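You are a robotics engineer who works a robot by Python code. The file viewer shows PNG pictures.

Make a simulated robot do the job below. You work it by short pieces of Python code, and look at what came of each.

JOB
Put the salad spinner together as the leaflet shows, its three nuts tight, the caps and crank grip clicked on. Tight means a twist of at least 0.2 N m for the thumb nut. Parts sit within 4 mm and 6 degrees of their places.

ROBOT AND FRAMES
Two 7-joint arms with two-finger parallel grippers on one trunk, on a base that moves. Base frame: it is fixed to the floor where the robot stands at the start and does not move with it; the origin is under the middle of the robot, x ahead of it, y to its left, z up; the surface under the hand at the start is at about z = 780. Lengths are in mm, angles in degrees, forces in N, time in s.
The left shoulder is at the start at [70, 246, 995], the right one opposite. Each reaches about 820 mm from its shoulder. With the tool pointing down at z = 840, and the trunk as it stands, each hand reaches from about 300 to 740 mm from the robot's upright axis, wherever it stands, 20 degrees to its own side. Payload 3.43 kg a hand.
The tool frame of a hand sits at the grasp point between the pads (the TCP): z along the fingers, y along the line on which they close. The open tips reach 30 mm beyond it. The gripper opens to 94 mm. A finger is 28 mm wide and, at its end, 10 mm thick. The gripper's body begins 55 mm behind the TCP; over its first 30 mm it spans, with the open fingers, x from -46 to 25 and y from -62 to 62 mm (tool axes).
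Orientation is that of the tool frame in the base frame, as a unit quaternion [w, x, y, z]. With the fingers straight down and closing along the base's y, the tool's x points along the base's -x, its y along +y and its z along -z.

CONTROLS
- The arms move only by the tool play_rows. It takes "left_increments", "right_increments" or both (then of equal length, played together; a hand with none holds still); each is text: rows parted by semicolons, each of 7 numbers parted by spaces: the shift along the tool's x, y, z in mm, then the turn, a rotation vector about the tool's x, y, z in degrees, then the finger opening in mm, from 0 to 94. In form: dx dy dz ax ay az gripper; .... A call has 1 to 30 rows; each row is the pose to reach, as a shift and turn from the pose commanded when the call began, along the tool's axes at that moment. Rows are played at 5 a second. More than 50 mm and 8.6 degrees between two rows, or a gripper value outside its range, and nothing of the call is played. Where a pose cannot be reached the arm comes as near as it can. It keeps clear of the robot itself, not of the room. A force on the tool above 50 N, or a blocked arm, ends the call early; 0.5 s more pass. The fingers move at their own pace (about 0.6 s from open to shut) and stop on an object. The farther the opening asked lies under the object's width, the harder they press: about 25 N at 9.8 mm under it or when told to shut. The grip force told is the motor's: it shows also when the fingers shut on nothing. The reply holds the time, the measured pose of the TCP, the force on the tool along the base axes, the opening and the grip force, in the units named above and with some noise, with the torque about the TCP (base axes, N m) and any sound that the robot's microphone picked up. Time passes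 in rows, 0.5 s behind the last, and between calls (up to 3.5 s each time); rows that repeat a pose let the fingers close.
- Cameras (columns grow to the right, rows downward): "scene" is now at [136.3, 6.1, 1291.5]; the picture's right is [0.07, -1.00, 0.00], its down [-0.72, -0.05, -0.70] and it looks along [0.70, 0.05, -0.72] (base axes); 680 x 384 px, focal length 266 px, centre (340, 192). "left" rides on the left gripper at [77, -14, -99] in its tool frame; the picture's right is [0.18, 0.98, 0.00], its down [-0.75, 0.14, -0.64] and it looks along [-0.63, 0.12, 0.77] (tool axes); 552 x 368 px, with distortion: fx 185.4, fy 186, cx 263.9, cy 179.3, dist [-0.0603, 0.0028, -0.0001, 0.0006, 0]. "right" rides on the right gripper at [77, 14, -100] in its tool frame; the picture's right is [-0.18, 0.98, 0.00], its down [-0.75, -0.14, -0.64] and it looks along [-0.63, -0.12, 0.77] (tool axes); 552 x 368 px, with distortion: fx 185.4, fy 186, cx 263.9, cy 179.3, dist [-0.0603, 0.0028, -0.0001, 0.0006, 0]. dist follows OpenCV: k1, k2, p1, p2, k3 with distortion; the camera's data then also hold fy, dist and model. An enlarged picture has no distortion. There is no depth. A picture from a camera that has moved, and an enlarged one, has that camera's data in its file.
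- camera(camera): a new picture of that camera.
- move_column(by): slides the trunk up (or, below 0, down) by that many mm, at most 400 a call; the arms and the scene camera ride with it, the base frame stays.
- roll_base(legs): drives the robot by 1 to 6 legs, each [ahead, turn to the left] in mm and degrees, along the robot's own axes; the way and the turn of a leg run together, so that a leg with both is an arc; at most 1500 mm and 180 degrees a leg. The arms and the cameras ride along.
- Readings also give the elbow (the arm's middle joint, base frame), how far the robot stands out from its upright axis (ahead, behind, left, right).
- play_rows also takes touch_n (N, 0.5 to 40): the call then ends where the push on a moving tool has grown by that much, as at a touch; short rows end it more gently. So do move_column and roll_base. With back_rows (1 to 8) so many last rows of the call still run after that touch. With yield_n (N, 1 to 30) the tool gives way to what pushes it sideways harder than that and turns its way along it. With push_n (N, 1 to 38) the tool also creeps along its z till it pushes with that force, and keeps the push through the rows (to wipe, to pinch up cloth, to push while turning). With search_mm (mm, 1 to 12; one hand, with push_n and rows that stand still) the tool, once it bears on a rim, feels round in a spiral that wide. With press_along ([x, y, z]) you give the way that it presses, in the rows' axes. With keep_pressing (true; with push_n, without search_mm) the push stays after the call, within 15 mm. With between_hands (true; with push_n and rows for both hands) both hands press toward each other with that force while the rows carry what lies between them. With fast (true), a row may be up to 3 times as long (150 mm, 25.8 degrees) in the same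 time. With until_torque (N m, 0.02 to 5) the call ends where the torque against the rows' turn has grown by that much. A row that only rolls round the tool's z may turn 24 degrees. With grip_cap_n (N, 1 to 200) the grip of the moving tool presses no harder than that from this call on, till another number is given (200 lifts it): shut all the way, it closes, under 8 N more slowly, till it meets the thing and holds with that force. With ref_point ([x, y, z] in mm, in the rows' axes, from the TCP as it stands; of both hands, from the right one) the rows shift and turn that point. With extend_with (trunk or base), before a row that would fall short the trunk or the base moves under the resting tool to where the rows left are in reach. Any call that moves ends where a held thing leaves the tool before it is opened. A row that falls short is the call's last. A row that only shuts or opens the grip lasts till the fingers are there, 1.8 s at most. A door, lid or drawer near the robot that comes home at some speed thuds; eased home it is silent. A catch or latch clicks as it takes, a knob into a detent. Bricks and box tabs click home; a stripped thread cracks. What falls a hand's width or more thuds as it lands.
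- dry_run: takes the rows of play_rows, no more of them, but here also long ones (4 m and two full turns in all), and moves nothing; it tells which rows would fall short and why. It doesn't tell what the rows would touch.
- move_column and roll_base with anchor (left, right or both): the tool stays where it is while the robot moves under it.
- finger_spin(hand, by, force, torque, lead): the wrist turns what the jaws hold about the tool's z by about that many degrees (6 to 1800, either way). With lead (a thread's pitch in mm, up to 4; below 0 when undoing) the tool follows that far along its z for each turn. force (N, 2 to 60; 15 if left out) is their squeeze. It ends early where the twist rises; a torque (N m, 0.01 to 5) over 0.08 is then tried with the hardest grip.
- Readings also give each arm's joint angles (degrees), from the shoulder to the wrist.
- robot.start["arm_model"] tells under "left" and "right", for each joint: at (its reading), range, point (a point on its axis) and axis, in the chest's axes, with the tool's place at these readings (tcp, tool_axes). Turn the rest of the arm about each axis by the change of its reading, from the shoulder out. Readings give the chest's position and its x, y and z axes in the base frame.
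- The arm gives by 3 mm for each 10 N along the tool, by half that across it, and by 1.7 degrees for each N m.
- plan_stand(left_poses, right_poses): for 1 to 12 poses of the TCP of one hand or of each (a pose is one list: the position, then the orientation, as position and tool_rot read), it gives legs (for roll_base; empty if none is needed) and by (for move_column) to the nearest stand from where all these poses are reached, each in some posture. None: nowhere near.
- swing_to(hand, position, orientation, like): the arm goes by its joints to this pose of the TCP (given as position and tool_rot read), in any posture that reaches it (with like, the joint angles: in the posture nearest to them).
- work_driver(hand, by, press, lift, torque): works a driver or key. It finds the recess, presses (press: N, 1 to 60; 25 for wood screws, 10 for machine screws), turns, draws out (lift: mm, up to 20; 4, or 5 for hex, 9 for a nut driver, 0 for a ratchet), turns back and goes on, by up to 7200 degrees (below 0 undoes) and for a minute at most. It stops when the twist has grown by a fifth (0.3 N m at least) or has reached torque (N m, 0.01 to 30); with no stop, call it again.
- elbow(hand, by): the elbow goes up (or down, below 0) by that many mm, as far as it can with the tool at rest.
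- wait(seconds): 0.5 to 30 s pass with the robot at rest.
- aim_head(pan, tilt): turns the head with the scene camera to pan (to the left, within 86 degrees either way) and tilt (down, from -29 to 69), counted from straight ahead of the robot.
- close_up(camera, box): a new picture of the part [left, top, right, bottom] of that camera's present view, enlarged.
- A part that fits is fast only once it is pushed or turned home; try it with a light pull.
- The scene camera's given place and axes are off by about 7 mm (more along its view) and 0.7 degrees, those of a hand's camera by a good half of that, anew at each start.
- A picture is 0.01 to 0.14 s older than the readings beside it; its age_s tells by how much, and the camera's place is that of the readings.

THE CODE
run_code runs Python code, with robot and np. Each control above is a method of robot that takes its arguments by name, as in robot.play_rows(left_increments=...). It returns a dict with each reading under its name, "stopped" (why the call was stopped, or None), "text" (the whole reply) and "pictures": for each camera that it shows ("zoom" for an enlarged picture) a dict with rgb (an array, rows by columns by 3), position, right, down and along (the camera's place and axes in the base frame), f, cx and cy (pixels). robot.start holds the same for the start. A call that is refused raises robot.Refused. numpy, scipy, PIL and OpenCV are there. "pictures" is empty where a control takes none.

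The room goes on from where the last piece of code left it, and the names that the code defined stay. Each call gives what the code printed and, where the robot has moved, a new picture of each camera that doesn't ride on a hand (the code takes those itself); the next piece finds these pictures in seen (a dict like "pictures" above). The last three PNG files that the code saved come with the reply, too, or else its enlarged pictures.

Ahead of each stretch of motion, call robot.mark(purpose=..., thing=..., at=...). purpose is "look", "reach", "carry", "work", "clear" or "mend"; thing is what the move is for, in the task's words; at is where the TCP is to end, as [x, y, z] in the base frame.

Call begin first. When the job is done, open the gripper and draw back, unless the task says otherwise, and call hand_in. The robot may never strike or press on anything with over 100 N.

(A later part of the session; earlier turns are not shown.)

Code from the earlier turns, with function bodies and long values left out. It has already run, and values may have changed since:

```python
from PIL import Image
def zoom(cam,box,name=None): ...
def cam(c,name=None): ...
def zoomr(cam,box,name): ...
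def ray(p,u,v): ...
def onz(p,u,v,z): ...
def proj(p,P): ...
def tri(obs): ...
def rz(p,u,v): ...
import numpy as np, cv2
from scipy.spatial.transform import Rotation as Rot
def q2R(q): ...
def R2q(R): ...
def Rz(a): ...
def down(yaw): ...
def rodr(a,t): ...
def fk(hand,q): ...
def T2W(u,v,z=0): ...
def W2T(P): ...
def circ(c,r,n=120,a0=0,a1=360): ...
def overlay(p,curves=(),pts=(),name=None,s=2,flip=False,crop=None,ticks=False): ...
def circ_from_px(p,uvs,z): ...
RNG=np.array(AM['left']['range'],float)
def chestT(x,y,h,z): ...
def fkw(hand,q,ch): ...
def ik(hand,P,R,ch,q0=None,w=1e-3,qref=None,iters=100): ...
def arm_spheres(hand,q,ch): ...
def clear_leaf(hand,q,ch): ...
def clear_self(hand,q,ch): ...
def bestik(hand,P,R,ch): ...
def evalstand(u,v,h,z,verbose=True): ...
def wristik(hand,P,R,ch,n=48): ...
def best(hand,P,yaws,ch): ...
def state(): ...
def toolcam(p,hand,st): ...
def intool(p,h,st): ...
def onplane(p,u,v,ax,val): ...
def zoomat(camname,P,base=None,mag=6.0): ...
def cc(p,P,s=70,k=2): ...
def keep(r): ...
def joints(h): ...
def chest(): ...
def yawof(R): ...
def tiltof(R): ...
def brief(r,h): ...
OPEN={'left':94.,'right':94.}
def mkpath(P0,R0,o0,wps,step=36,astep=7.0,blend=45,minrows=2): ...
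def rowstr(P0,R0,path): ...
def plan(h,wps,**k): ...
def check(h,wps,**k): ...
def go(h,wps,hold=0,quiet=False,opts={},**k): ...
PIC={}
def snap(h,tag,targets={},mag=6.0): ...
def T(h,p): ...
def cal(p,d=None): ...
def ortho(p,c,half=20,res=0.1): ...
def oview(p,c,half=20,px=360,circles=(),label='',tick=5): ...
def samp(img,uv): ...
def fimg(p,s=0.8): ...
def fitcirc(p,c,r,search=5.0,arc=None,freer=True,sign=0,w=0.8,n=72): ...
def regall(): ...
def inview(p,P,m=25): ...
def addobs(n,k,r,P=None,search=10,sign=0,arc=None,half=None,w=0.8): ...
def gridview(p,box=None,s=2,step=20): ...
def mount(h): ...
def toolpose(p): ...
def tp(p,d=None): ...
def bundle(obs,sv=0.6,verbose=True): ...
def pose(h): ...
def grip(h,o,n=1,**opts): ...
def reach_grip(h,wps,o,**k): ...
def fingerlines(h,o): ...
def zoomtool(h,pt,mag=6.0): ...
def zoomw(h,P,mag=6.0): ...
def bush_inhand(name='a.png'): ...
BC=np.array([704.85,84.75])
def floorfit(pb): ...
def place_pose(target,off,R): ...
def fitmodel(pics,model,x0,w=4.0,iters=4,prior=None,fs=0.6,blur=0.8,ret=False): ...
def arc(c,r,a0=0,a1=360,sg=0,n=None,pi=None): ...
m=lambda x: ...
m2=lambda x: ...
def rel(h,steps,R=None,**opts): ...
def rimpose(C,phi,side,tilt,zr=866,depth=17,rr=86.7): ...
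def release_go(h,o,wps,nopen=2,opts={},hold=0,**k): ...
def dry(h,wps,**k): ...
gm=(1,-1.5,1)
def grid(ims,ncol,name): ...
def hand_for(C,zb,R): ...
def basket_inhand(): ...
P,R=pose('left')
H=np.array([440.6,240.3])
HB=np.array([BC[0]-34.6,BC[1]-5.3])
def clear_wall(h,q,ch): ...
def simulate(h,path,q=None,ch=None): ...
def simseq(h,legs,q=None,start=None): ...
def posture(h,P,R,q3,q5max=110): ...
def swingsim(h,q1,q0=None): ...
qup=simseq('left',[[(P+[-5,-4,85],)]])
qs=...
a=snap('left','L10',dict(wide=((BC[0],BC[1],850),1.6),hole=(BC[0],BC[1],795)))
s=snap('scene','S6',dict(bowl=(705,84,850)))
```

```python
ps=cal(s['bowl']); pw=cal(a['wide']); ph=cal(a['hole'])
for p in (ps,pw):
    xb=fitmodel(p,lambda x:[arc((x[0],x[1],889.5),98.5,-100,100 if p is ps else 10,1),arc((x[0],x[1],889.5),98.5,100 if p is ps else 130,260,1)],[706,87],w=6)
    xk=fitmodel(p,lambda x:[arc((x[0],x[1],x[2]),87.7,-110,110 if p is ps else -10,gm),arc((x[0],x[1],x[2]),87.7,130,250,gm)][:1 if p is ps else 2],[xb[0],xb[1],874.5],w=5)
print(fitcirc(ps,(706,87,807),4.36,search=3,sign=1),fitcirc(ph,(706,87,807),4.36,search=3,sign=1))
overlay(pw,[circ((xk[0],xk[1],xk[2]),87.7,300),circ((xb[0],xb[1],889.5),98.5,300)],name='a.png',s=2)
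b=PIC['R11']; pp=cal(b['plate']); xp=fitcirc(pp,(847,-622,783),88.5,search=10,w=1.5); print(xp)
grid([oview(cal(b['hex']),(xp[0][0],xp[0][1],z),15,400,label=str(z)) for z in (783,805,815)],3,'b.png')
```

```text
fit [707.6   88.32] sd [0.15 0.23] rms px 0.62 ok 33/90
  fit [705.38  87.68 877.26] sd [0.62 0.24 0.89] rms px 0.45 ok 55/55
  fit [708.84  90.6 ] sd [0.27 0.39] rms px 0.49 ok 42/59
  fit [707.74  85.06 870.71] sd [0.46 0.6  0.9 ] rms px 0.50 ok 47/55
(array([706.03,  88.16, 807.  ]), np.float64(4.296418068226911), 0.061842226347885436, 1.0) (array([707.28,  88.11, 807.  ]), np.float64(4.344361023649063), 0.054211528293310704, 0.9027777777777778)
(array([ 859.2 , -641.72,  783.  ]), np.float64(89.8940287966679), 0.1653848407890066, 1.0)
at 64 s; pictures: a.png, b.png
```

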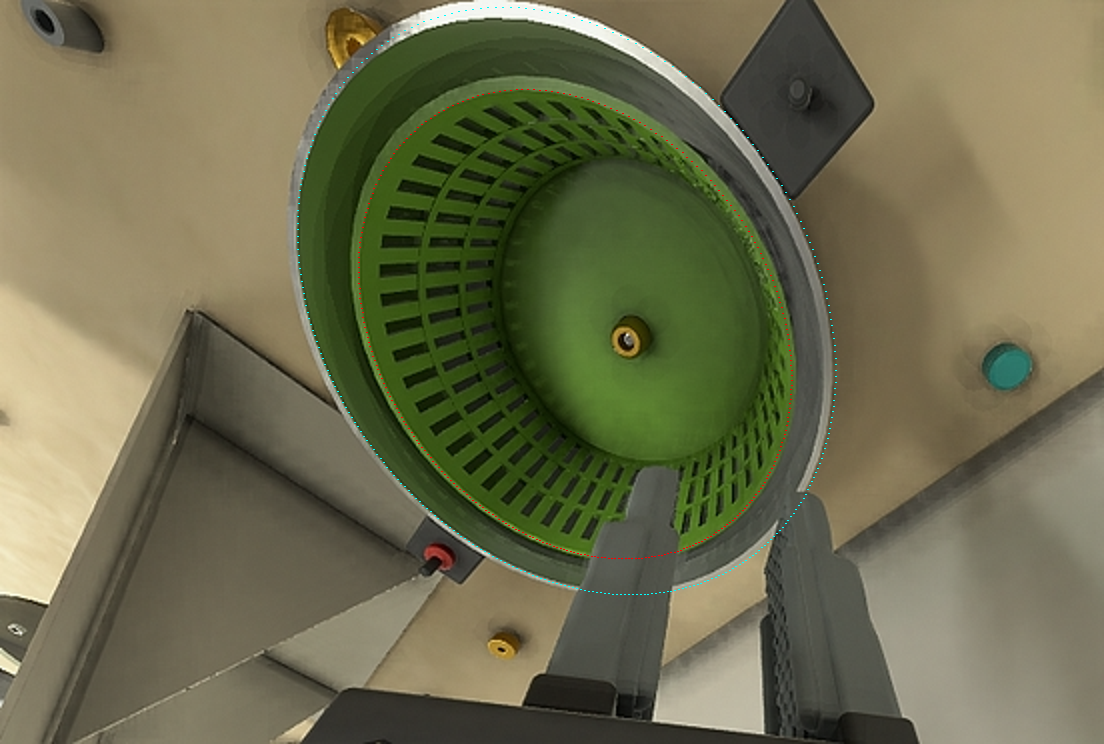

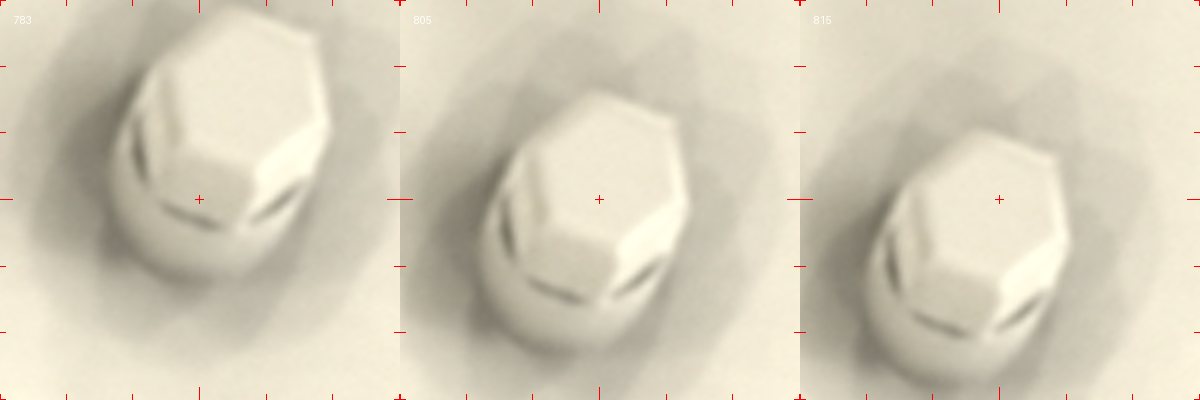

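```python
BC=np.array([706.7,88.1]); HB=np.array([BC[0]-34.6,BC[1]-5.3])
Ps=np.array([560,245,955.]); qs=posture('left',Ps,down(98.7),-9); print(qs); swingsim('left',qs)
PLATE=np.array([859.2,-641.7])
s_=zoomw('scene',(PLATE[0],PLATE[1]-40,783)); 
x=fitmodel([cal(s_),cal(b['plate'])],lambda x:[arc((x[0],x[1],x[2]),x[3],-150,-40,0,pi=0),arc((x[0],x[1],x[2]),x[3],0,360,0,pi=1)],[859.2,-641.7,783,90],w=5)
overlay(cal(s_),[circ(x[:3],x[3],200)],name='a.png')
simseq('right',[[((PLATE[0]-10,PLATE[1],1030),down(8.5)),((PLATE[0],PLATE[1],890),)],[((PLATE[0],PLATE[1],834),)]])
print(dry('right',[((PLATE[0]-10,PLATE[1],1030),down(8.5)),((PLATE[0],PLATE[1],834),)]))
for q in wristik('right',(PLATE[0],PLATE[1],834),down(8.5),chest(),n=16): print(q.round(),clear_leaf('right',q,chest()))
```

```text
[145.57 -12.33 -10.   133.99  57.68 -23.41  41.6 ]
   [760. 139. 987.] (183, 'body') 265 63 [-5. -4.]
   [695.  84. 967.] (128, 'body') 244 97 [-14. -11.]
   [637.  64. 952.] (114, 'body') 211 126 [-21. -15.]
   [597.  71. 940.] (130, 'body') 177 156 [-22. -18.]
   [577. 105. 932.] (172, 'body') 171 185 [-17. -18.]
   [569. 165. 933.] (205, 'cam') 161 193 [ -9. -12.]
   [560. 245. 955.] (251, 'cam') 137 148 [0. 0.]
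  fit [ 859.24 -641.89  782.62   90.03] sd [0.23 0.2  0.49 0.19] rms px 0.21 ok 115/117
   10 rows {'leaf': (86, 'fore'), 'own': 364, 'wall': 96, 'err': 0.0, 'q': array([100.,  64.,  35.,  51., -34., -70.,  -4.])}
   4 rows {'leaf': (53, 'fore'), 'own': 375, 'wall': 96, 'err': 0.0, 'q': array([ 85.,  58.,  39.,  40., -26., -65., -11.])}
(11, {'leaf': (53, 'fore'), 'own': 364, 'wall': 96, 'err': 0.0, 'q': array([ 85.,  58.,  39.,  40., -26., -65., -11.])}, 'every row is in reach')
[  48.   24. -120.   40.  -63.  103.   96.] (-35, 'fore')
[  55.   21. -105.   40.  162.  -98.  -27.] (-40, 'fore')
[  55.   21. -105.   40.  -78.   98.   93.] (-40, 'fore')
[ 62.  20. -90.  40. 142. -92. -33.] (-31, 'fore')
[ 62.  20. -90.  40. -93.  92.  93.] (-31, 'fore')
[ 70.  21. -75.  40. 121. -84. -38.] (-16, 'fore')
[  70.   21.  -75.   40. -107.   84.   94.] (-16, 'fore')
[ 77.  24. -60.  40. 101. -77. -40.] (0, 'fore')
[  77.   24.  -60.   40. -122.   77.   97.] (0, 'fore')
[ 83.  28. -45.  40.  79. -70. -40.] (15, 'fore')
[  83.   28.  -45.   40. -139.   70.  102.] (15, 'fore')
[ 88.  33. -30.  40.  57. -64. -37.] (28, 'fore')
[  88.   33.  -30.   40. -158.   64.  108.] (28, 'fore')
[ 91.  40. -15.  40.  35. -61. -32.] (38, 'fore')
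[ 92.  46.   0.  40.  14. -60. -26.] (45, 'fore')
[ 92.  46.   0.  40. 162.  60. 122.] (45, 'fore')
[ 91.  51.  15.  40.  -4. -61. -19.] (49, 'fore')
[ 91.  51.  15.  40. 144.  61. 128.] (49, 'fore')
[ 88.  56.  30.  40. -18. -63. -14.] (52, 'fore')
[ 88.  56.  30.  40. 128.  63. 132.] (52, 'fore')
[ 83.  59.  45.  40. -30. -66.  -9.] (53, 'fore')
[ 83.  59.  45.  40. 114.  66. 135.] (53, 'fore')
[ 77.  61.  60.  40. -40. -69.  -6.] (54, 'fore')
[ 77.  61.  60.  40. 101.  69. 136.] (54, 'fore')
[ 70.  63.  75.  40. -49. -73.  -3.] (53, 'fore')
[ 70.  63.  75.  40.  90.  73. 136.] (53, 'fore')
[ 62.  63.  90.  40. -57. -76.  -1.] (53, 'fore')
[ 62.  63.  90.  40.  80.  76. 136.] (53, 'fore')
[ 55.  63. 105.  40. -64. -80.   1.] (51, 'fore')
[ 55.  63. 105.  40.  70.  80. 135.] (51, 'fore')
[ 48.  61. 120.  40. -72. -84.   2.] (49, 'fore')
[ 48.  61. 120.  40.  60.  84. 134.] (49, 'fore')
at 64 s; pictures: scene, a.png
```

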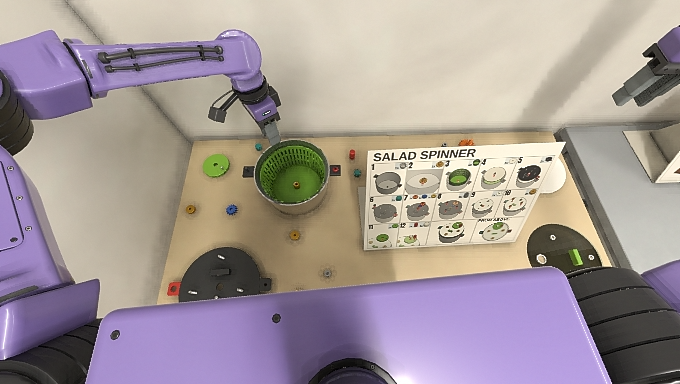

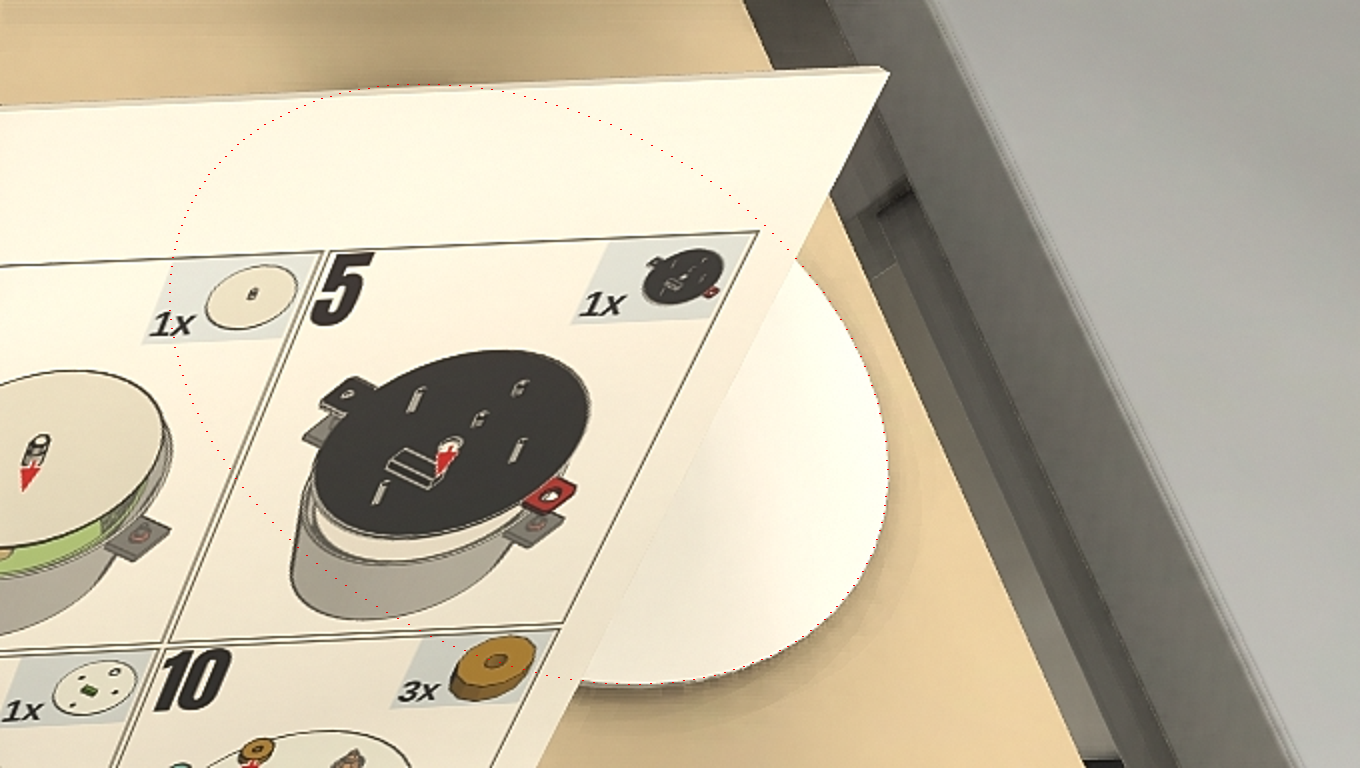

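```python
Ps=np.array([600,260,1000.]); qs=posture('left',Ps,down(98.7),-8); print(qs); swingsim('left',qs)
simseq('left',[[((500,245,900),),((H[0]+10,H[1]+1.5,868),)],[((H[0],H[1],850),),((H[0],H[1],818),)]],q=qs,start=(Ps,down(98.7)))
robot.mark(purpose='reach',thing='lid',at=Ps.tolist())
r=keep(robot.swing_to(hand='left',position=Ps.tolist(),orientation=R2q(down(98.7)),like=qs.tolist())); brief(r,'left')
robot.mark(purpose='reach',thing='drive plate',at=[PLATE[0],PLATE[1],834])
r=go('right',[((PLATE[0]-10,PLATE[1],1030),down(8.5),26),((PLATE[0],PLATE[1],875),None,24)],hold=1)
b=snap('right','R12',dict(hex=(PLATE[0],PLATE[1],803),plate=((PLATE[0],PLATE[1],783),1.6)))
grid([b['hex']['rgb'],b['plate']['rgb']],2,'a.png')
```

```text
[152.47  -0.92  -7.5  127.13  17.45 -30.05  79.69]
   [760. 139. 987.] (183, 'body') 265 63 [-5. -4.]
   [719. 113. 977.] (151, 'body') 248 89 [-9. -6.]
   [681. 110. 969.] (145, 'body') 230 109 [-13.  -7.]
   [650. 127. 964.] (165, 'body') 212 129 [-14.  -8.]
   [628. 160. 967.] (202, 'cam') 193 149 [-12.  -7.]
   [613. 205. 978.] (217, 'cam') 175 169 [-7. -5.]
   [ 600.  260. 1000.] (260, 'cam') 156 139 [0. 0.]
   8 rows {'leaf': (259, 'cam'), 'own': 130, 'wall': 107, 'err': 0.0, 'q': array([129.,  15., -10., 143.,   1.,  18.,  60.])}
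   4 rows {'leaf': (273, 'cam'), 'own': 131, 'wall': 91, 'err': 0.0, 'q': array([116.,  18.,  -7., 137.,  -3.,  26.,  58.])}
t=65.8 left P=[601.  259.9 999.7] yaw=99.1 tilt=[ 0.25 -0.06] open=27.9 grip=0.1 F=[0.8, -0.1, 0.6] T=[0.03, 0.0, 0.01] q=[152.2, -0.9, -7.7, 127.4, 18.1, -29.3, 78.8] chestz=1237.8 stopped=None
t=68.6 right P=[ 859.4 -640.3  875.1] yaw=8.5 tilt=[0.1  0.24] open=24.6 grip=0.1 F=[0.2, 0.4, 0.5] T=[-0.01, 0.02, 0.03] q=[96.1, 62.7, 35.4, 48.7, -31.9, -67.4, -5.9] chestz=1237.3 stopped=None
   >> right joints allow a turn about the tool's z of: [190.0, -170.0]
   leaflet clearance (78, 'fore')
at 69 s; pictures: scene, a.png
```

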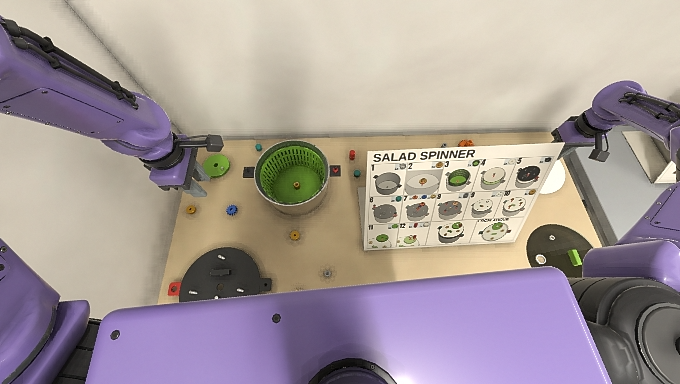

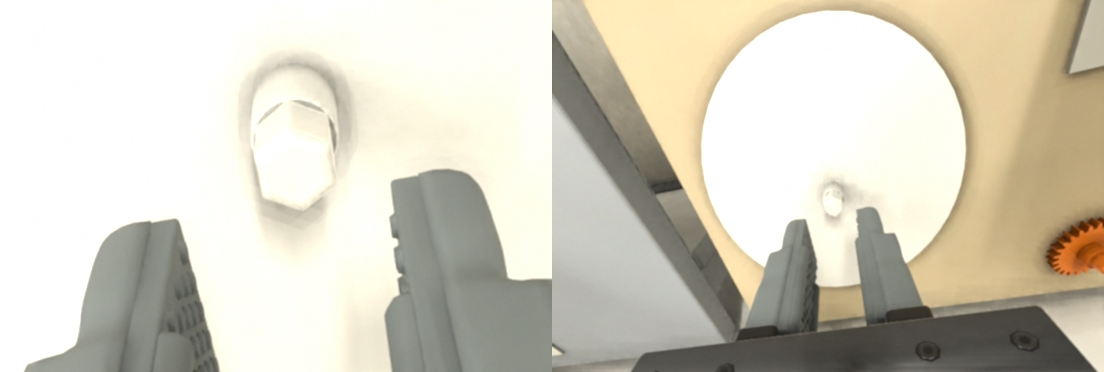

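```python
pp=cal(b['plate']); x=fitmodel(pp,lambda x:[arc((x[0],x[1],x[2]),90,50,310,-1)],[859.2,-641.7,783],w=5)
x2=fitmodel(pp,lambda x:[arc((x[0],x[1],783),x[2],50,310,-1)],[859.2,-641.7,90],w=5)
def stretch(p,lo=170):
    q=dict(p); g=p['rgb'].astype(float); q['rgb']=np.clip((g-lo)/(255-lo)*255,0,255).astype(np.uint8); return q
def hexpts(c,R,a0,n=10):
    V=[np.array([c[0]+R*np.cos(np.radians(a0+60*k)),c[1]+R*np.sin(np.radians(a0+60*k)),c[2]]) for k in range(7)]
    return np.array([V[k]+(V[k+1]-V[k])*t for k in range(6) for t in np.linspace(0,1,n,endpoint=False)])
ph=stretch(cal(b['hex'])); c=x2[:2]
overlay(ph,[circ((c[0],c[1],783),7.5),circ((c[0],c[1],802),7.5),hexpts((c[0],c[1],802),6.9,8.5),hexpts((c[0],c[1],815),6.9,8.5)],name='a.png',s=3)
print(pose('right')[0])
```

```text
fit [ 856.86 -642.09  784.93] sd [0.1  0.12 0.3 ] rms px 0.17 ok 65/65
  fit [ 857.58 -642.09   90.94] sd [0.18 0.12 0.15] rms px 0.17 ok 65/65
[ 859.08 -641.38  875.78]
at 69 s; pictures: a.png
```

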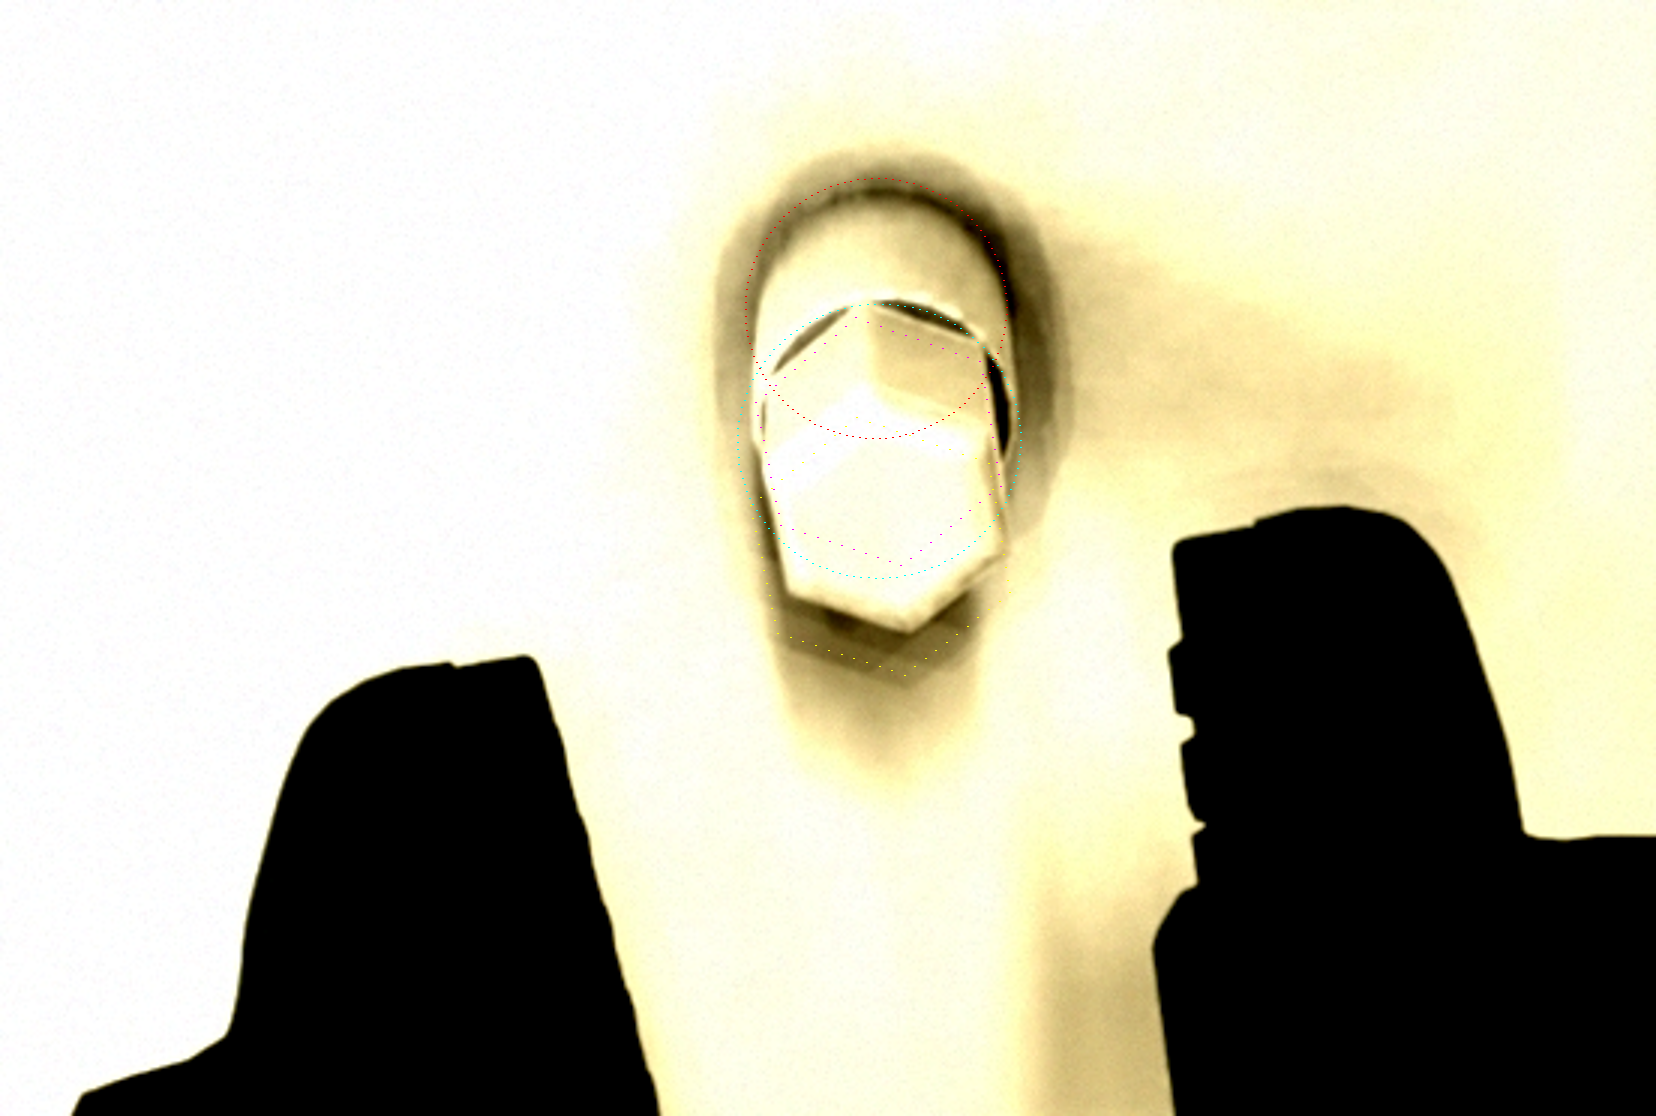

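```python
PLATE=np.array([857.2,-642.2])
r=go('right',[((PLATE[0],PLATE[1],850),down(8.7),20),((PLATE[0],PLATE[1],833.7),None,20)],step=14,blend=8,hold=1)
pp=cal(zoomw('right',(PLATE[0],PLATE[1],783),1.3)); x=fitmodel(pp,lambda x:[arc((x[0],x[1],x[2]),90.3,70,300,-1)],[857.2,-642.2,784],w=5); P,R=pose('right'); print(P, 'plate in tool',R.T@(x-P))
Image.fromarray(zoomtool('right',(0,0,28))['rgb']).save('a.png')
```

```text
t=70.4 right P=[ 857.8 -640.3  833.3] yaw=8.5 tilt=[-0.35  0.09] open=21.7 grip=0.1 F=[-0.1, 0.3, 0.0] T=[-0.03, -0.02, 0.01] q=[84.7, 57.7, 38.1, 40.5, -25.3, -64.5, -11.0] chestz=1237.3 stopped=None
   >> right joints allow a turn about the tool's z of: [200.0, -170.0]
   leaflet clearance (52, 'fore')
  fit [ 858.27 -640.69  784.86] sd [0.11 0.12 0.29] rms px 0.17 ok 57/57
[ 858.5  -639.24  833.23] plate in tool [ 0.17 -1.46 48.37]
at 70 s; pictures: scene, a.png
```

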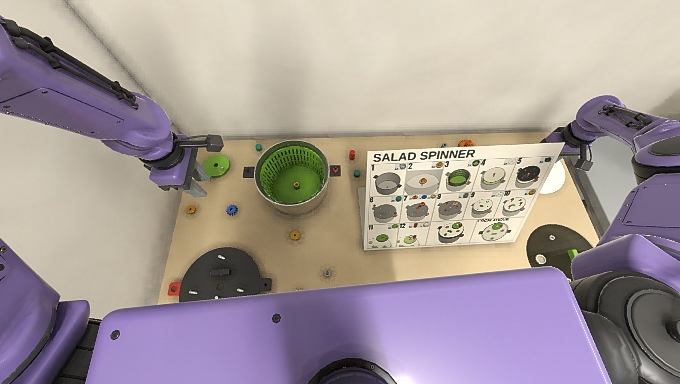

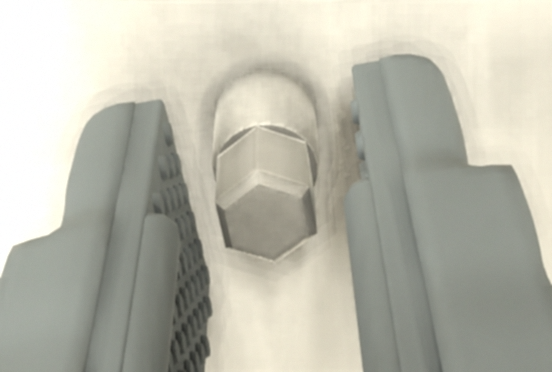

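```python
r=keep(robot.play_rows(right_increments='0 -1.4 -1.3 0 0 0 21; 0 -1.4 -1.3 0 0 0 0; 0 -1.4 -1.3 0 0 0 0',grip_cap_n=10)); OPEN['right']=0; brief(r,'right')
def plate_inhand(z0=49.7):
    p=zoomtool('right',(0,0,50),1.3); q=tp(p)
    def m(x):
        Rr=Rot.from_rotvec(np.radians([x[3],x[4],0])).as_matrix(); P,N,sg,pi=arc((0,0,0),90.3,-115,115,-1)
        return [(P@Rr.T+x[:3],N@Rr.T,sg,pi)]
    x=fitmodel(q,m,[0,0,z0,0,0],w=6,prior=[9,9,9,3,3]); overlay(q,[m(x)[0][0]],name='a.png'); return x
xp=plate_inhand(); Image.fromarray(zoomtool('right',(0,0,28))['rgb']).save('b.png')
P,R=pose('right')
wps=[((P[0],P[1],1000),),((P[0]-15,P[1]+10,1130),),((790,-250,1150),down(25)),((BC[0]+10,BC[1]-20,1140),down(45)),((BC[0],BC[1],1040),),((BC[0],BC[1],950),)]
print(dry('right',wps,step=42,blend=50))
```

```text
t=71.9 right P=[ 857.1 -641.7  834.5] yaw=8.6 tilt=[-0.35  0.09] open=11.4 grip=9.9 F=[0.0, 0.2, 1.1] T=[-0.02, 0.0, -0.04] q=[84.9, 57.9, 38.0, 40.5, -25.3, -64.7, -11.1] chestz=1237.3 stopped=None
   >> left_mean force: [0.23, -0.48, -0.04]
   >> right_mean force: [-0.01, -0.34, 0.33]
   >> right joints allow a turn about the tool's z of: [200.0, -170.0]
  fit [-0.81 -0.32 49.85  0.27 -0.17] sd [0.23 0.29 0.3  0.43 0.73] rms px 0.13 ok 57/57
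(30, {'leaf': (65, 'fore'), 'own': 202, 'wall': 96, 'err': 0.0, 'q': array([109., -12.,  51.,  75., -37., -67.,  54.])}, 'every row is in reach')
at 72 s; pictures: scene, a.png, b.png
```

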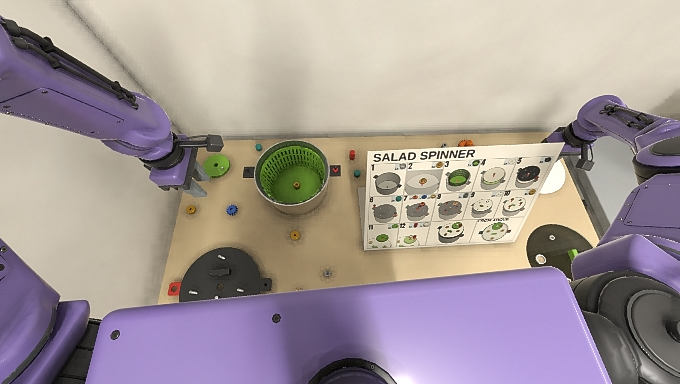

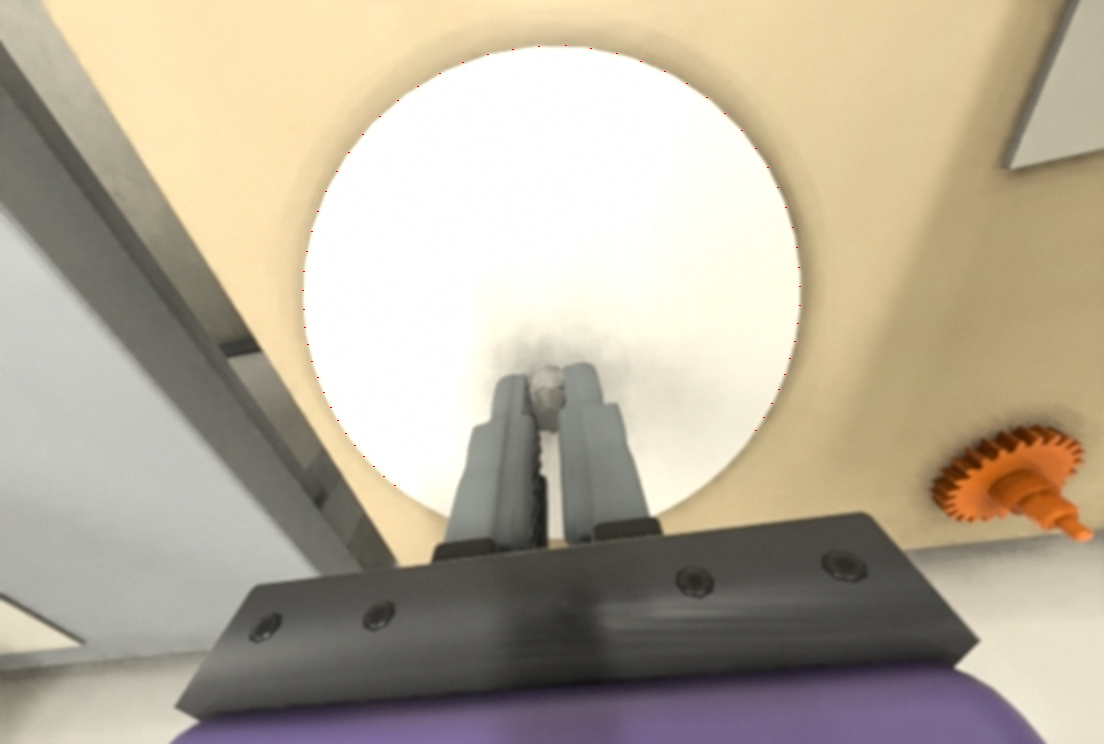

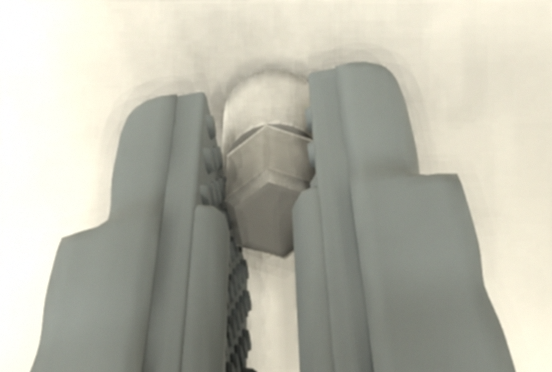

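```python
robot.mark(purpose='reach',thing='lid',at=[H[0],H[1],818])
wps=[((520,248,915),),((H[0]+12,H[1]+2,872),)]
print(dry('left',wps,step=30))
r=go('left',[((530,250,925),down(98.7),28)],step=30); print(r['left_elbow'],clear_wall('left',joints('left'),chest()))
print(dry('left',[((H[0]+12,H[1]+2,872),)],step=24))
```

```text
(9, {'leaf': (259, 'cam'), 'own': 130, 'wall': 105, 'err': 0.0, 'q': array([130.,  15., -10., 143.,   1.,  18.,  59.])}, 'every row is in reach')
t=73.5 left P=[529.8 250.2 924.1] yaw=98.5 tilt=[ 0.09 -0.07] open=27.9 grip=0.1 F=[1.0, 0.1, 0.1] T=[-0.01, -0.06, 0.04] q=[141.9, 5.1, -7.7, 137.0, 12.4, -5.3, 68.2] chestz=1237.3 stopped=None
   >> left joints allow a turn about the tool's z of: [330.0, -150.0]
   leaflet clearance (262, 'cam')
[475.2, 227.2, 1445.2] 138
(6, {'leaf': (264, 'cam'), 'own': 130, 'wall': 105, 'err': 0.0, 'q': array([130.,  15., -10., 143.,   2.,  18.,  59.])}, 'every row is in reach')
at 74 s; pictures: scene
```

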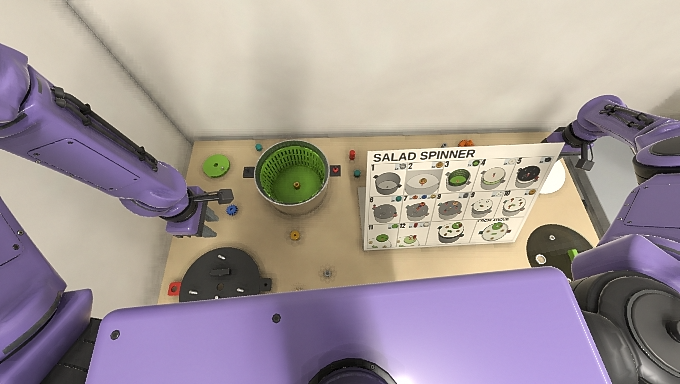

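```python
P,R=pose('right')
robot.mark(purpose='carry',thing='drive plate',at=[BC[0],BC[1],929])
r=go('right',[((P[0],P[1],1020),),((P[0]-10,P[1]+5,1140),),((810,-400,1150),down(18))],step=34,blend=45,quiet=True)
brief(r,'right')
if r['stopped'] is None and r['right_opening']>8:
    r=go('right',[((BC[0]+15,BC[1]-30,1145),down(42)),((BC[0],BC[1],1040),down(45)),((BC[0],BC[1],985),)],step=36,blend=60,hold=1)
xp=plate_inhand()
b=snap('right','R13',{}); s=snap('scene','S7',dict(bowl=(705,84,900)))
Image.fromarray(s['bowl']['rgb']).save('b.png'); Image.fromarray(b['base']['rgb']).resize((1104,736),Image.BICUBIC).save('c.png')
```

```text
t=77.5 right P=[ 808.5 -399.8 1149. ] yaw=17.9 tilt=[ 0.15 -0.21] open=11.4 grip=10.1 F=[0.0, -0.2, -2.5] T=[-0.03, 0.03, -0.02] q=[151.5, 67.9, 33.8, 101.8, -35.7, -108.6, 51.6] chestz=1234.7 stopped=None
   >> right joints allow a turn about the tool's z of: [200.0, -230.0]
t=81.8 right P=[706.5  87.8 986.9] yaw=44.8 tilt=[-0.04  0.11] open=11.4 grip=9.9 F=[0.9, -0.3, -1.6] T=[0.0, 0.02, -0.01] q=[110.4, -8.3, 55.9, 76.3, -37.5, -72.9, 57.2] chestz=1235.0 stopped=None
   >> right joints allow a turn about the tool's z of: [90.0, -250.0]
   leaflet clearance (122, 'cam')
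  fit [-0.96 -0.37 49.96  0.02  0.06] sd [0.24 0.32 0.32 0.46 0.79] rms px 0.18 ok 57/57
at 82 s; pictures: scene, a.png, b.png, c.png
```

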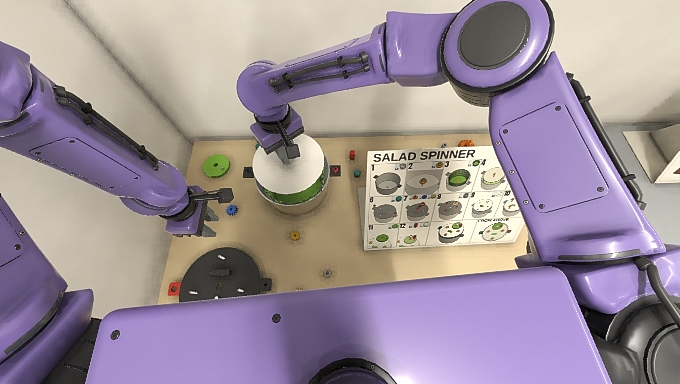

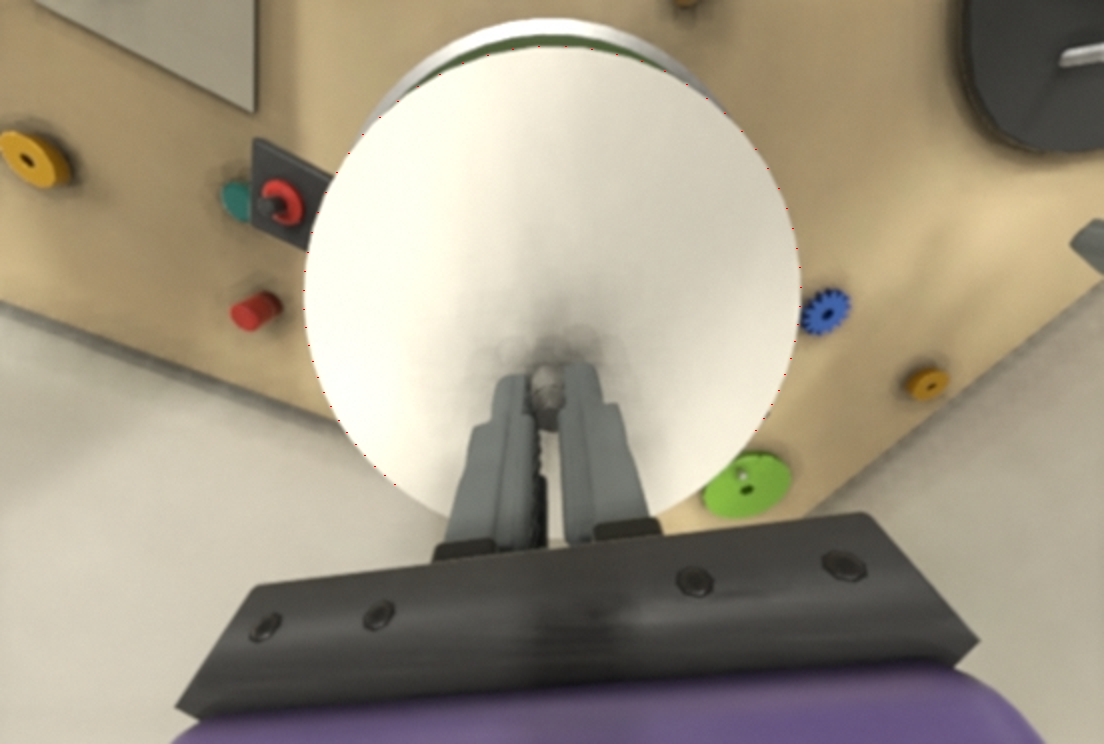

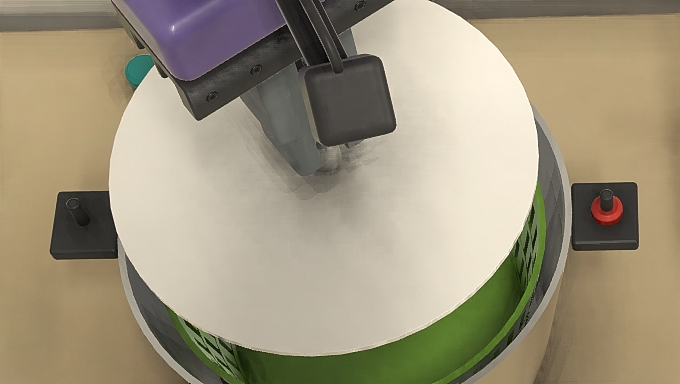

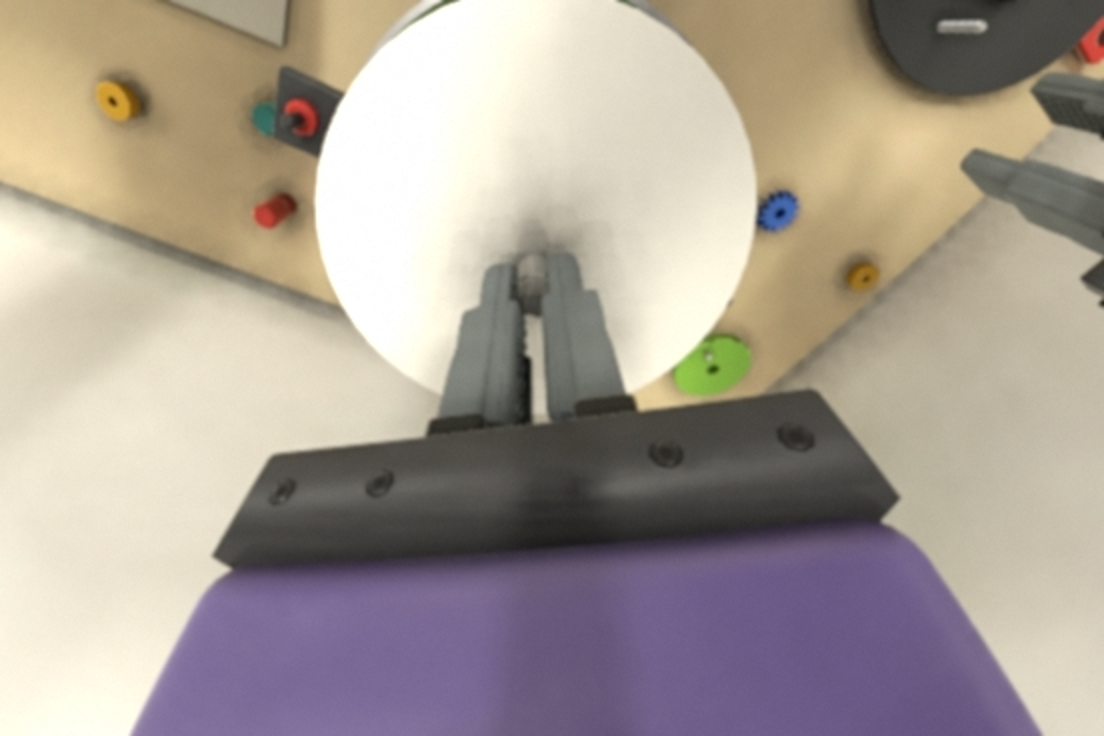

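```python
R45=down(45)
r=go('right',[(place_pose((BC[0],BC[1],888),(-0.6,-0.3,50),R45),R45)],step=16,hold=1)
pz=zoomtool('right',(0,0,50),1.15); p=cal(pz); P,R=pose('right')
xb=fitmodel(p,lambda x:[arc((x[0],x[1],x[2]),101.5,225-110,225-50,-1),arc((x[0],x[1],x[2]),101.5,225-20,225+110,-1),arc((x[0],x[1],x[2]),98.5,225-110,225+110,1)][:2],[BC[0],BC[1],889.5],w=4,prior=[9,9,1])
xq=fitmodel(p,lambda x:[arc((x[0],x[1],x[2]),90.3,225-110,225+110,-1)],P+R@np.array([-0.9,-0.35,50]),w=3)
overlay(p,[circ(xb,101.5,300),circ(xb,98.5,300),circ(xq,90.3,300)],name='a.png',s=3)
print(P+R@np.array([-0.6,-0.3,50]))
```

```text
t=83.1 right P=[707.6  86.6 936.1] yaw=45.2 tilt=[0.21 0.09] open=11.4 grip=10.1 F=[0.7, -0.2, -0.6] T=[-0.06, 0.03, 0.02] q=[105.8, -10.5, 51.8, 74.5, -41.5, -67.1, 55.3] chestz=1235.0 stopped=None
   >> right joints allow a turn about the tool's z of: [90.0, -240.0]
   leaflet clearance (112, 'cam')
  fit [708.31  87.86 888.21] sd [0.26 0.17 0.37] rms px 0.21 ok 38/47
  fit [709.47  86.56 887.55] sd [0.14 0.14 0.35] rms px 0.17 ok 55/55
[709.04  86.5  887.22]
at 83 s; pictures: scene, a.png
```

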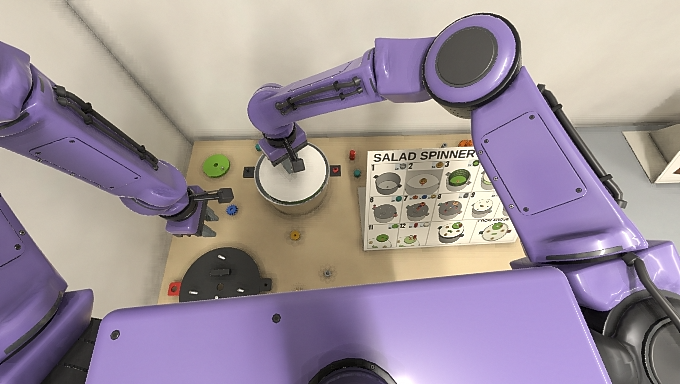

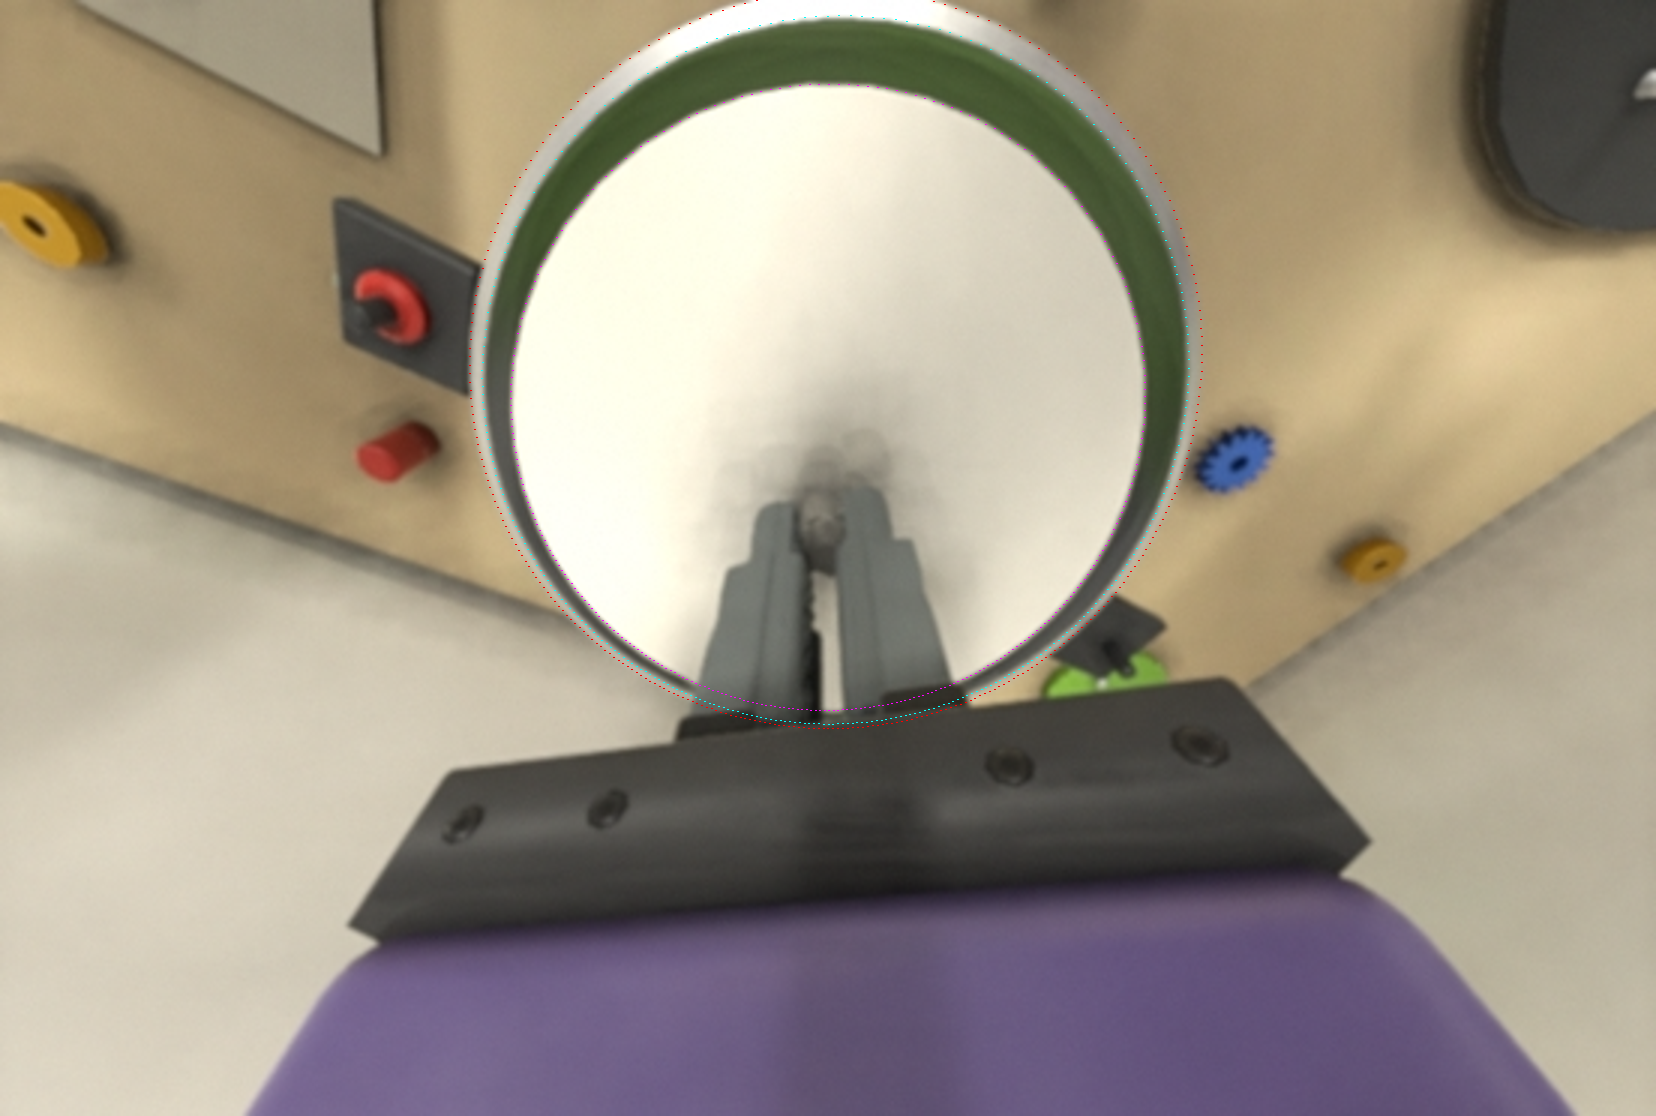

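```python
r=rel('right',[(-1.0,1.35,-z) for z in (1,3,5,7,8.5,10,11.5,13,14.5)],touch_n=2.0)
def plate_vs_bowl():
    pz=zoomtool('right',(0,0,50),1.15); p=cal(pz); P,R=pose('right')
    xb=fitmodel(p,lambda x:[arc((x[0],x[1],x[2]),98.4,225-110,225+110,1)],[BC[0]+1,BC[1],889],w=4,prior=[9,9,1])
    xq=fitmodel(p,lambda x:[arc((x[0],x[1],x[2]),90.3,225-110,225+110,-1)],P+R@np.array([-0.9,-0.35,50]),w=3)
    overlay(p,[circ(xb,98.4,300),circ(xq,90.3,300)],name='a.png',s=2); print(xb-xq)
plate_vs_bowl(); print(pose('right')[0])
```

```text
t=85.4 right P=[706.7  88.5 926.7] yaw=45.2 tilt=[ 0.26 -0.02] open=11.4 grip=10.3 F=[-0.5, -0.2, -1.1] T=[-0.03, -0.02, 0.03] q=[103.4, -10.7, 52.1, 73.3, -43.6, -67.2, 55.9] chestz=1238.8 stopped=stopped in row 9 (right hand): the force on the tool changed by as much as was asked; the commanded pose now lies on the row's line, as far along as the tool got
   >> right joints allow a turn about the tool's z of: [90.0, -240.0]
   >> stopped in row 9 (right hand): the force on the tool changed by as much as was asked; the commanded pose now lies on the row's line, as far along as the tool got
  fit [707.64  87.84 888.41] sd [0.14 0.14 0.29] rms px 0.18 ok 51/55
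  fit [707.89  87.93 878.59] sd [0.13 0.14 0.34] rms px 0.12 ok 55/55
[-0.25 -0.1   9.82]
[706.8   87.68 928.56]
at 85 s; pictures: scene, a.png
```

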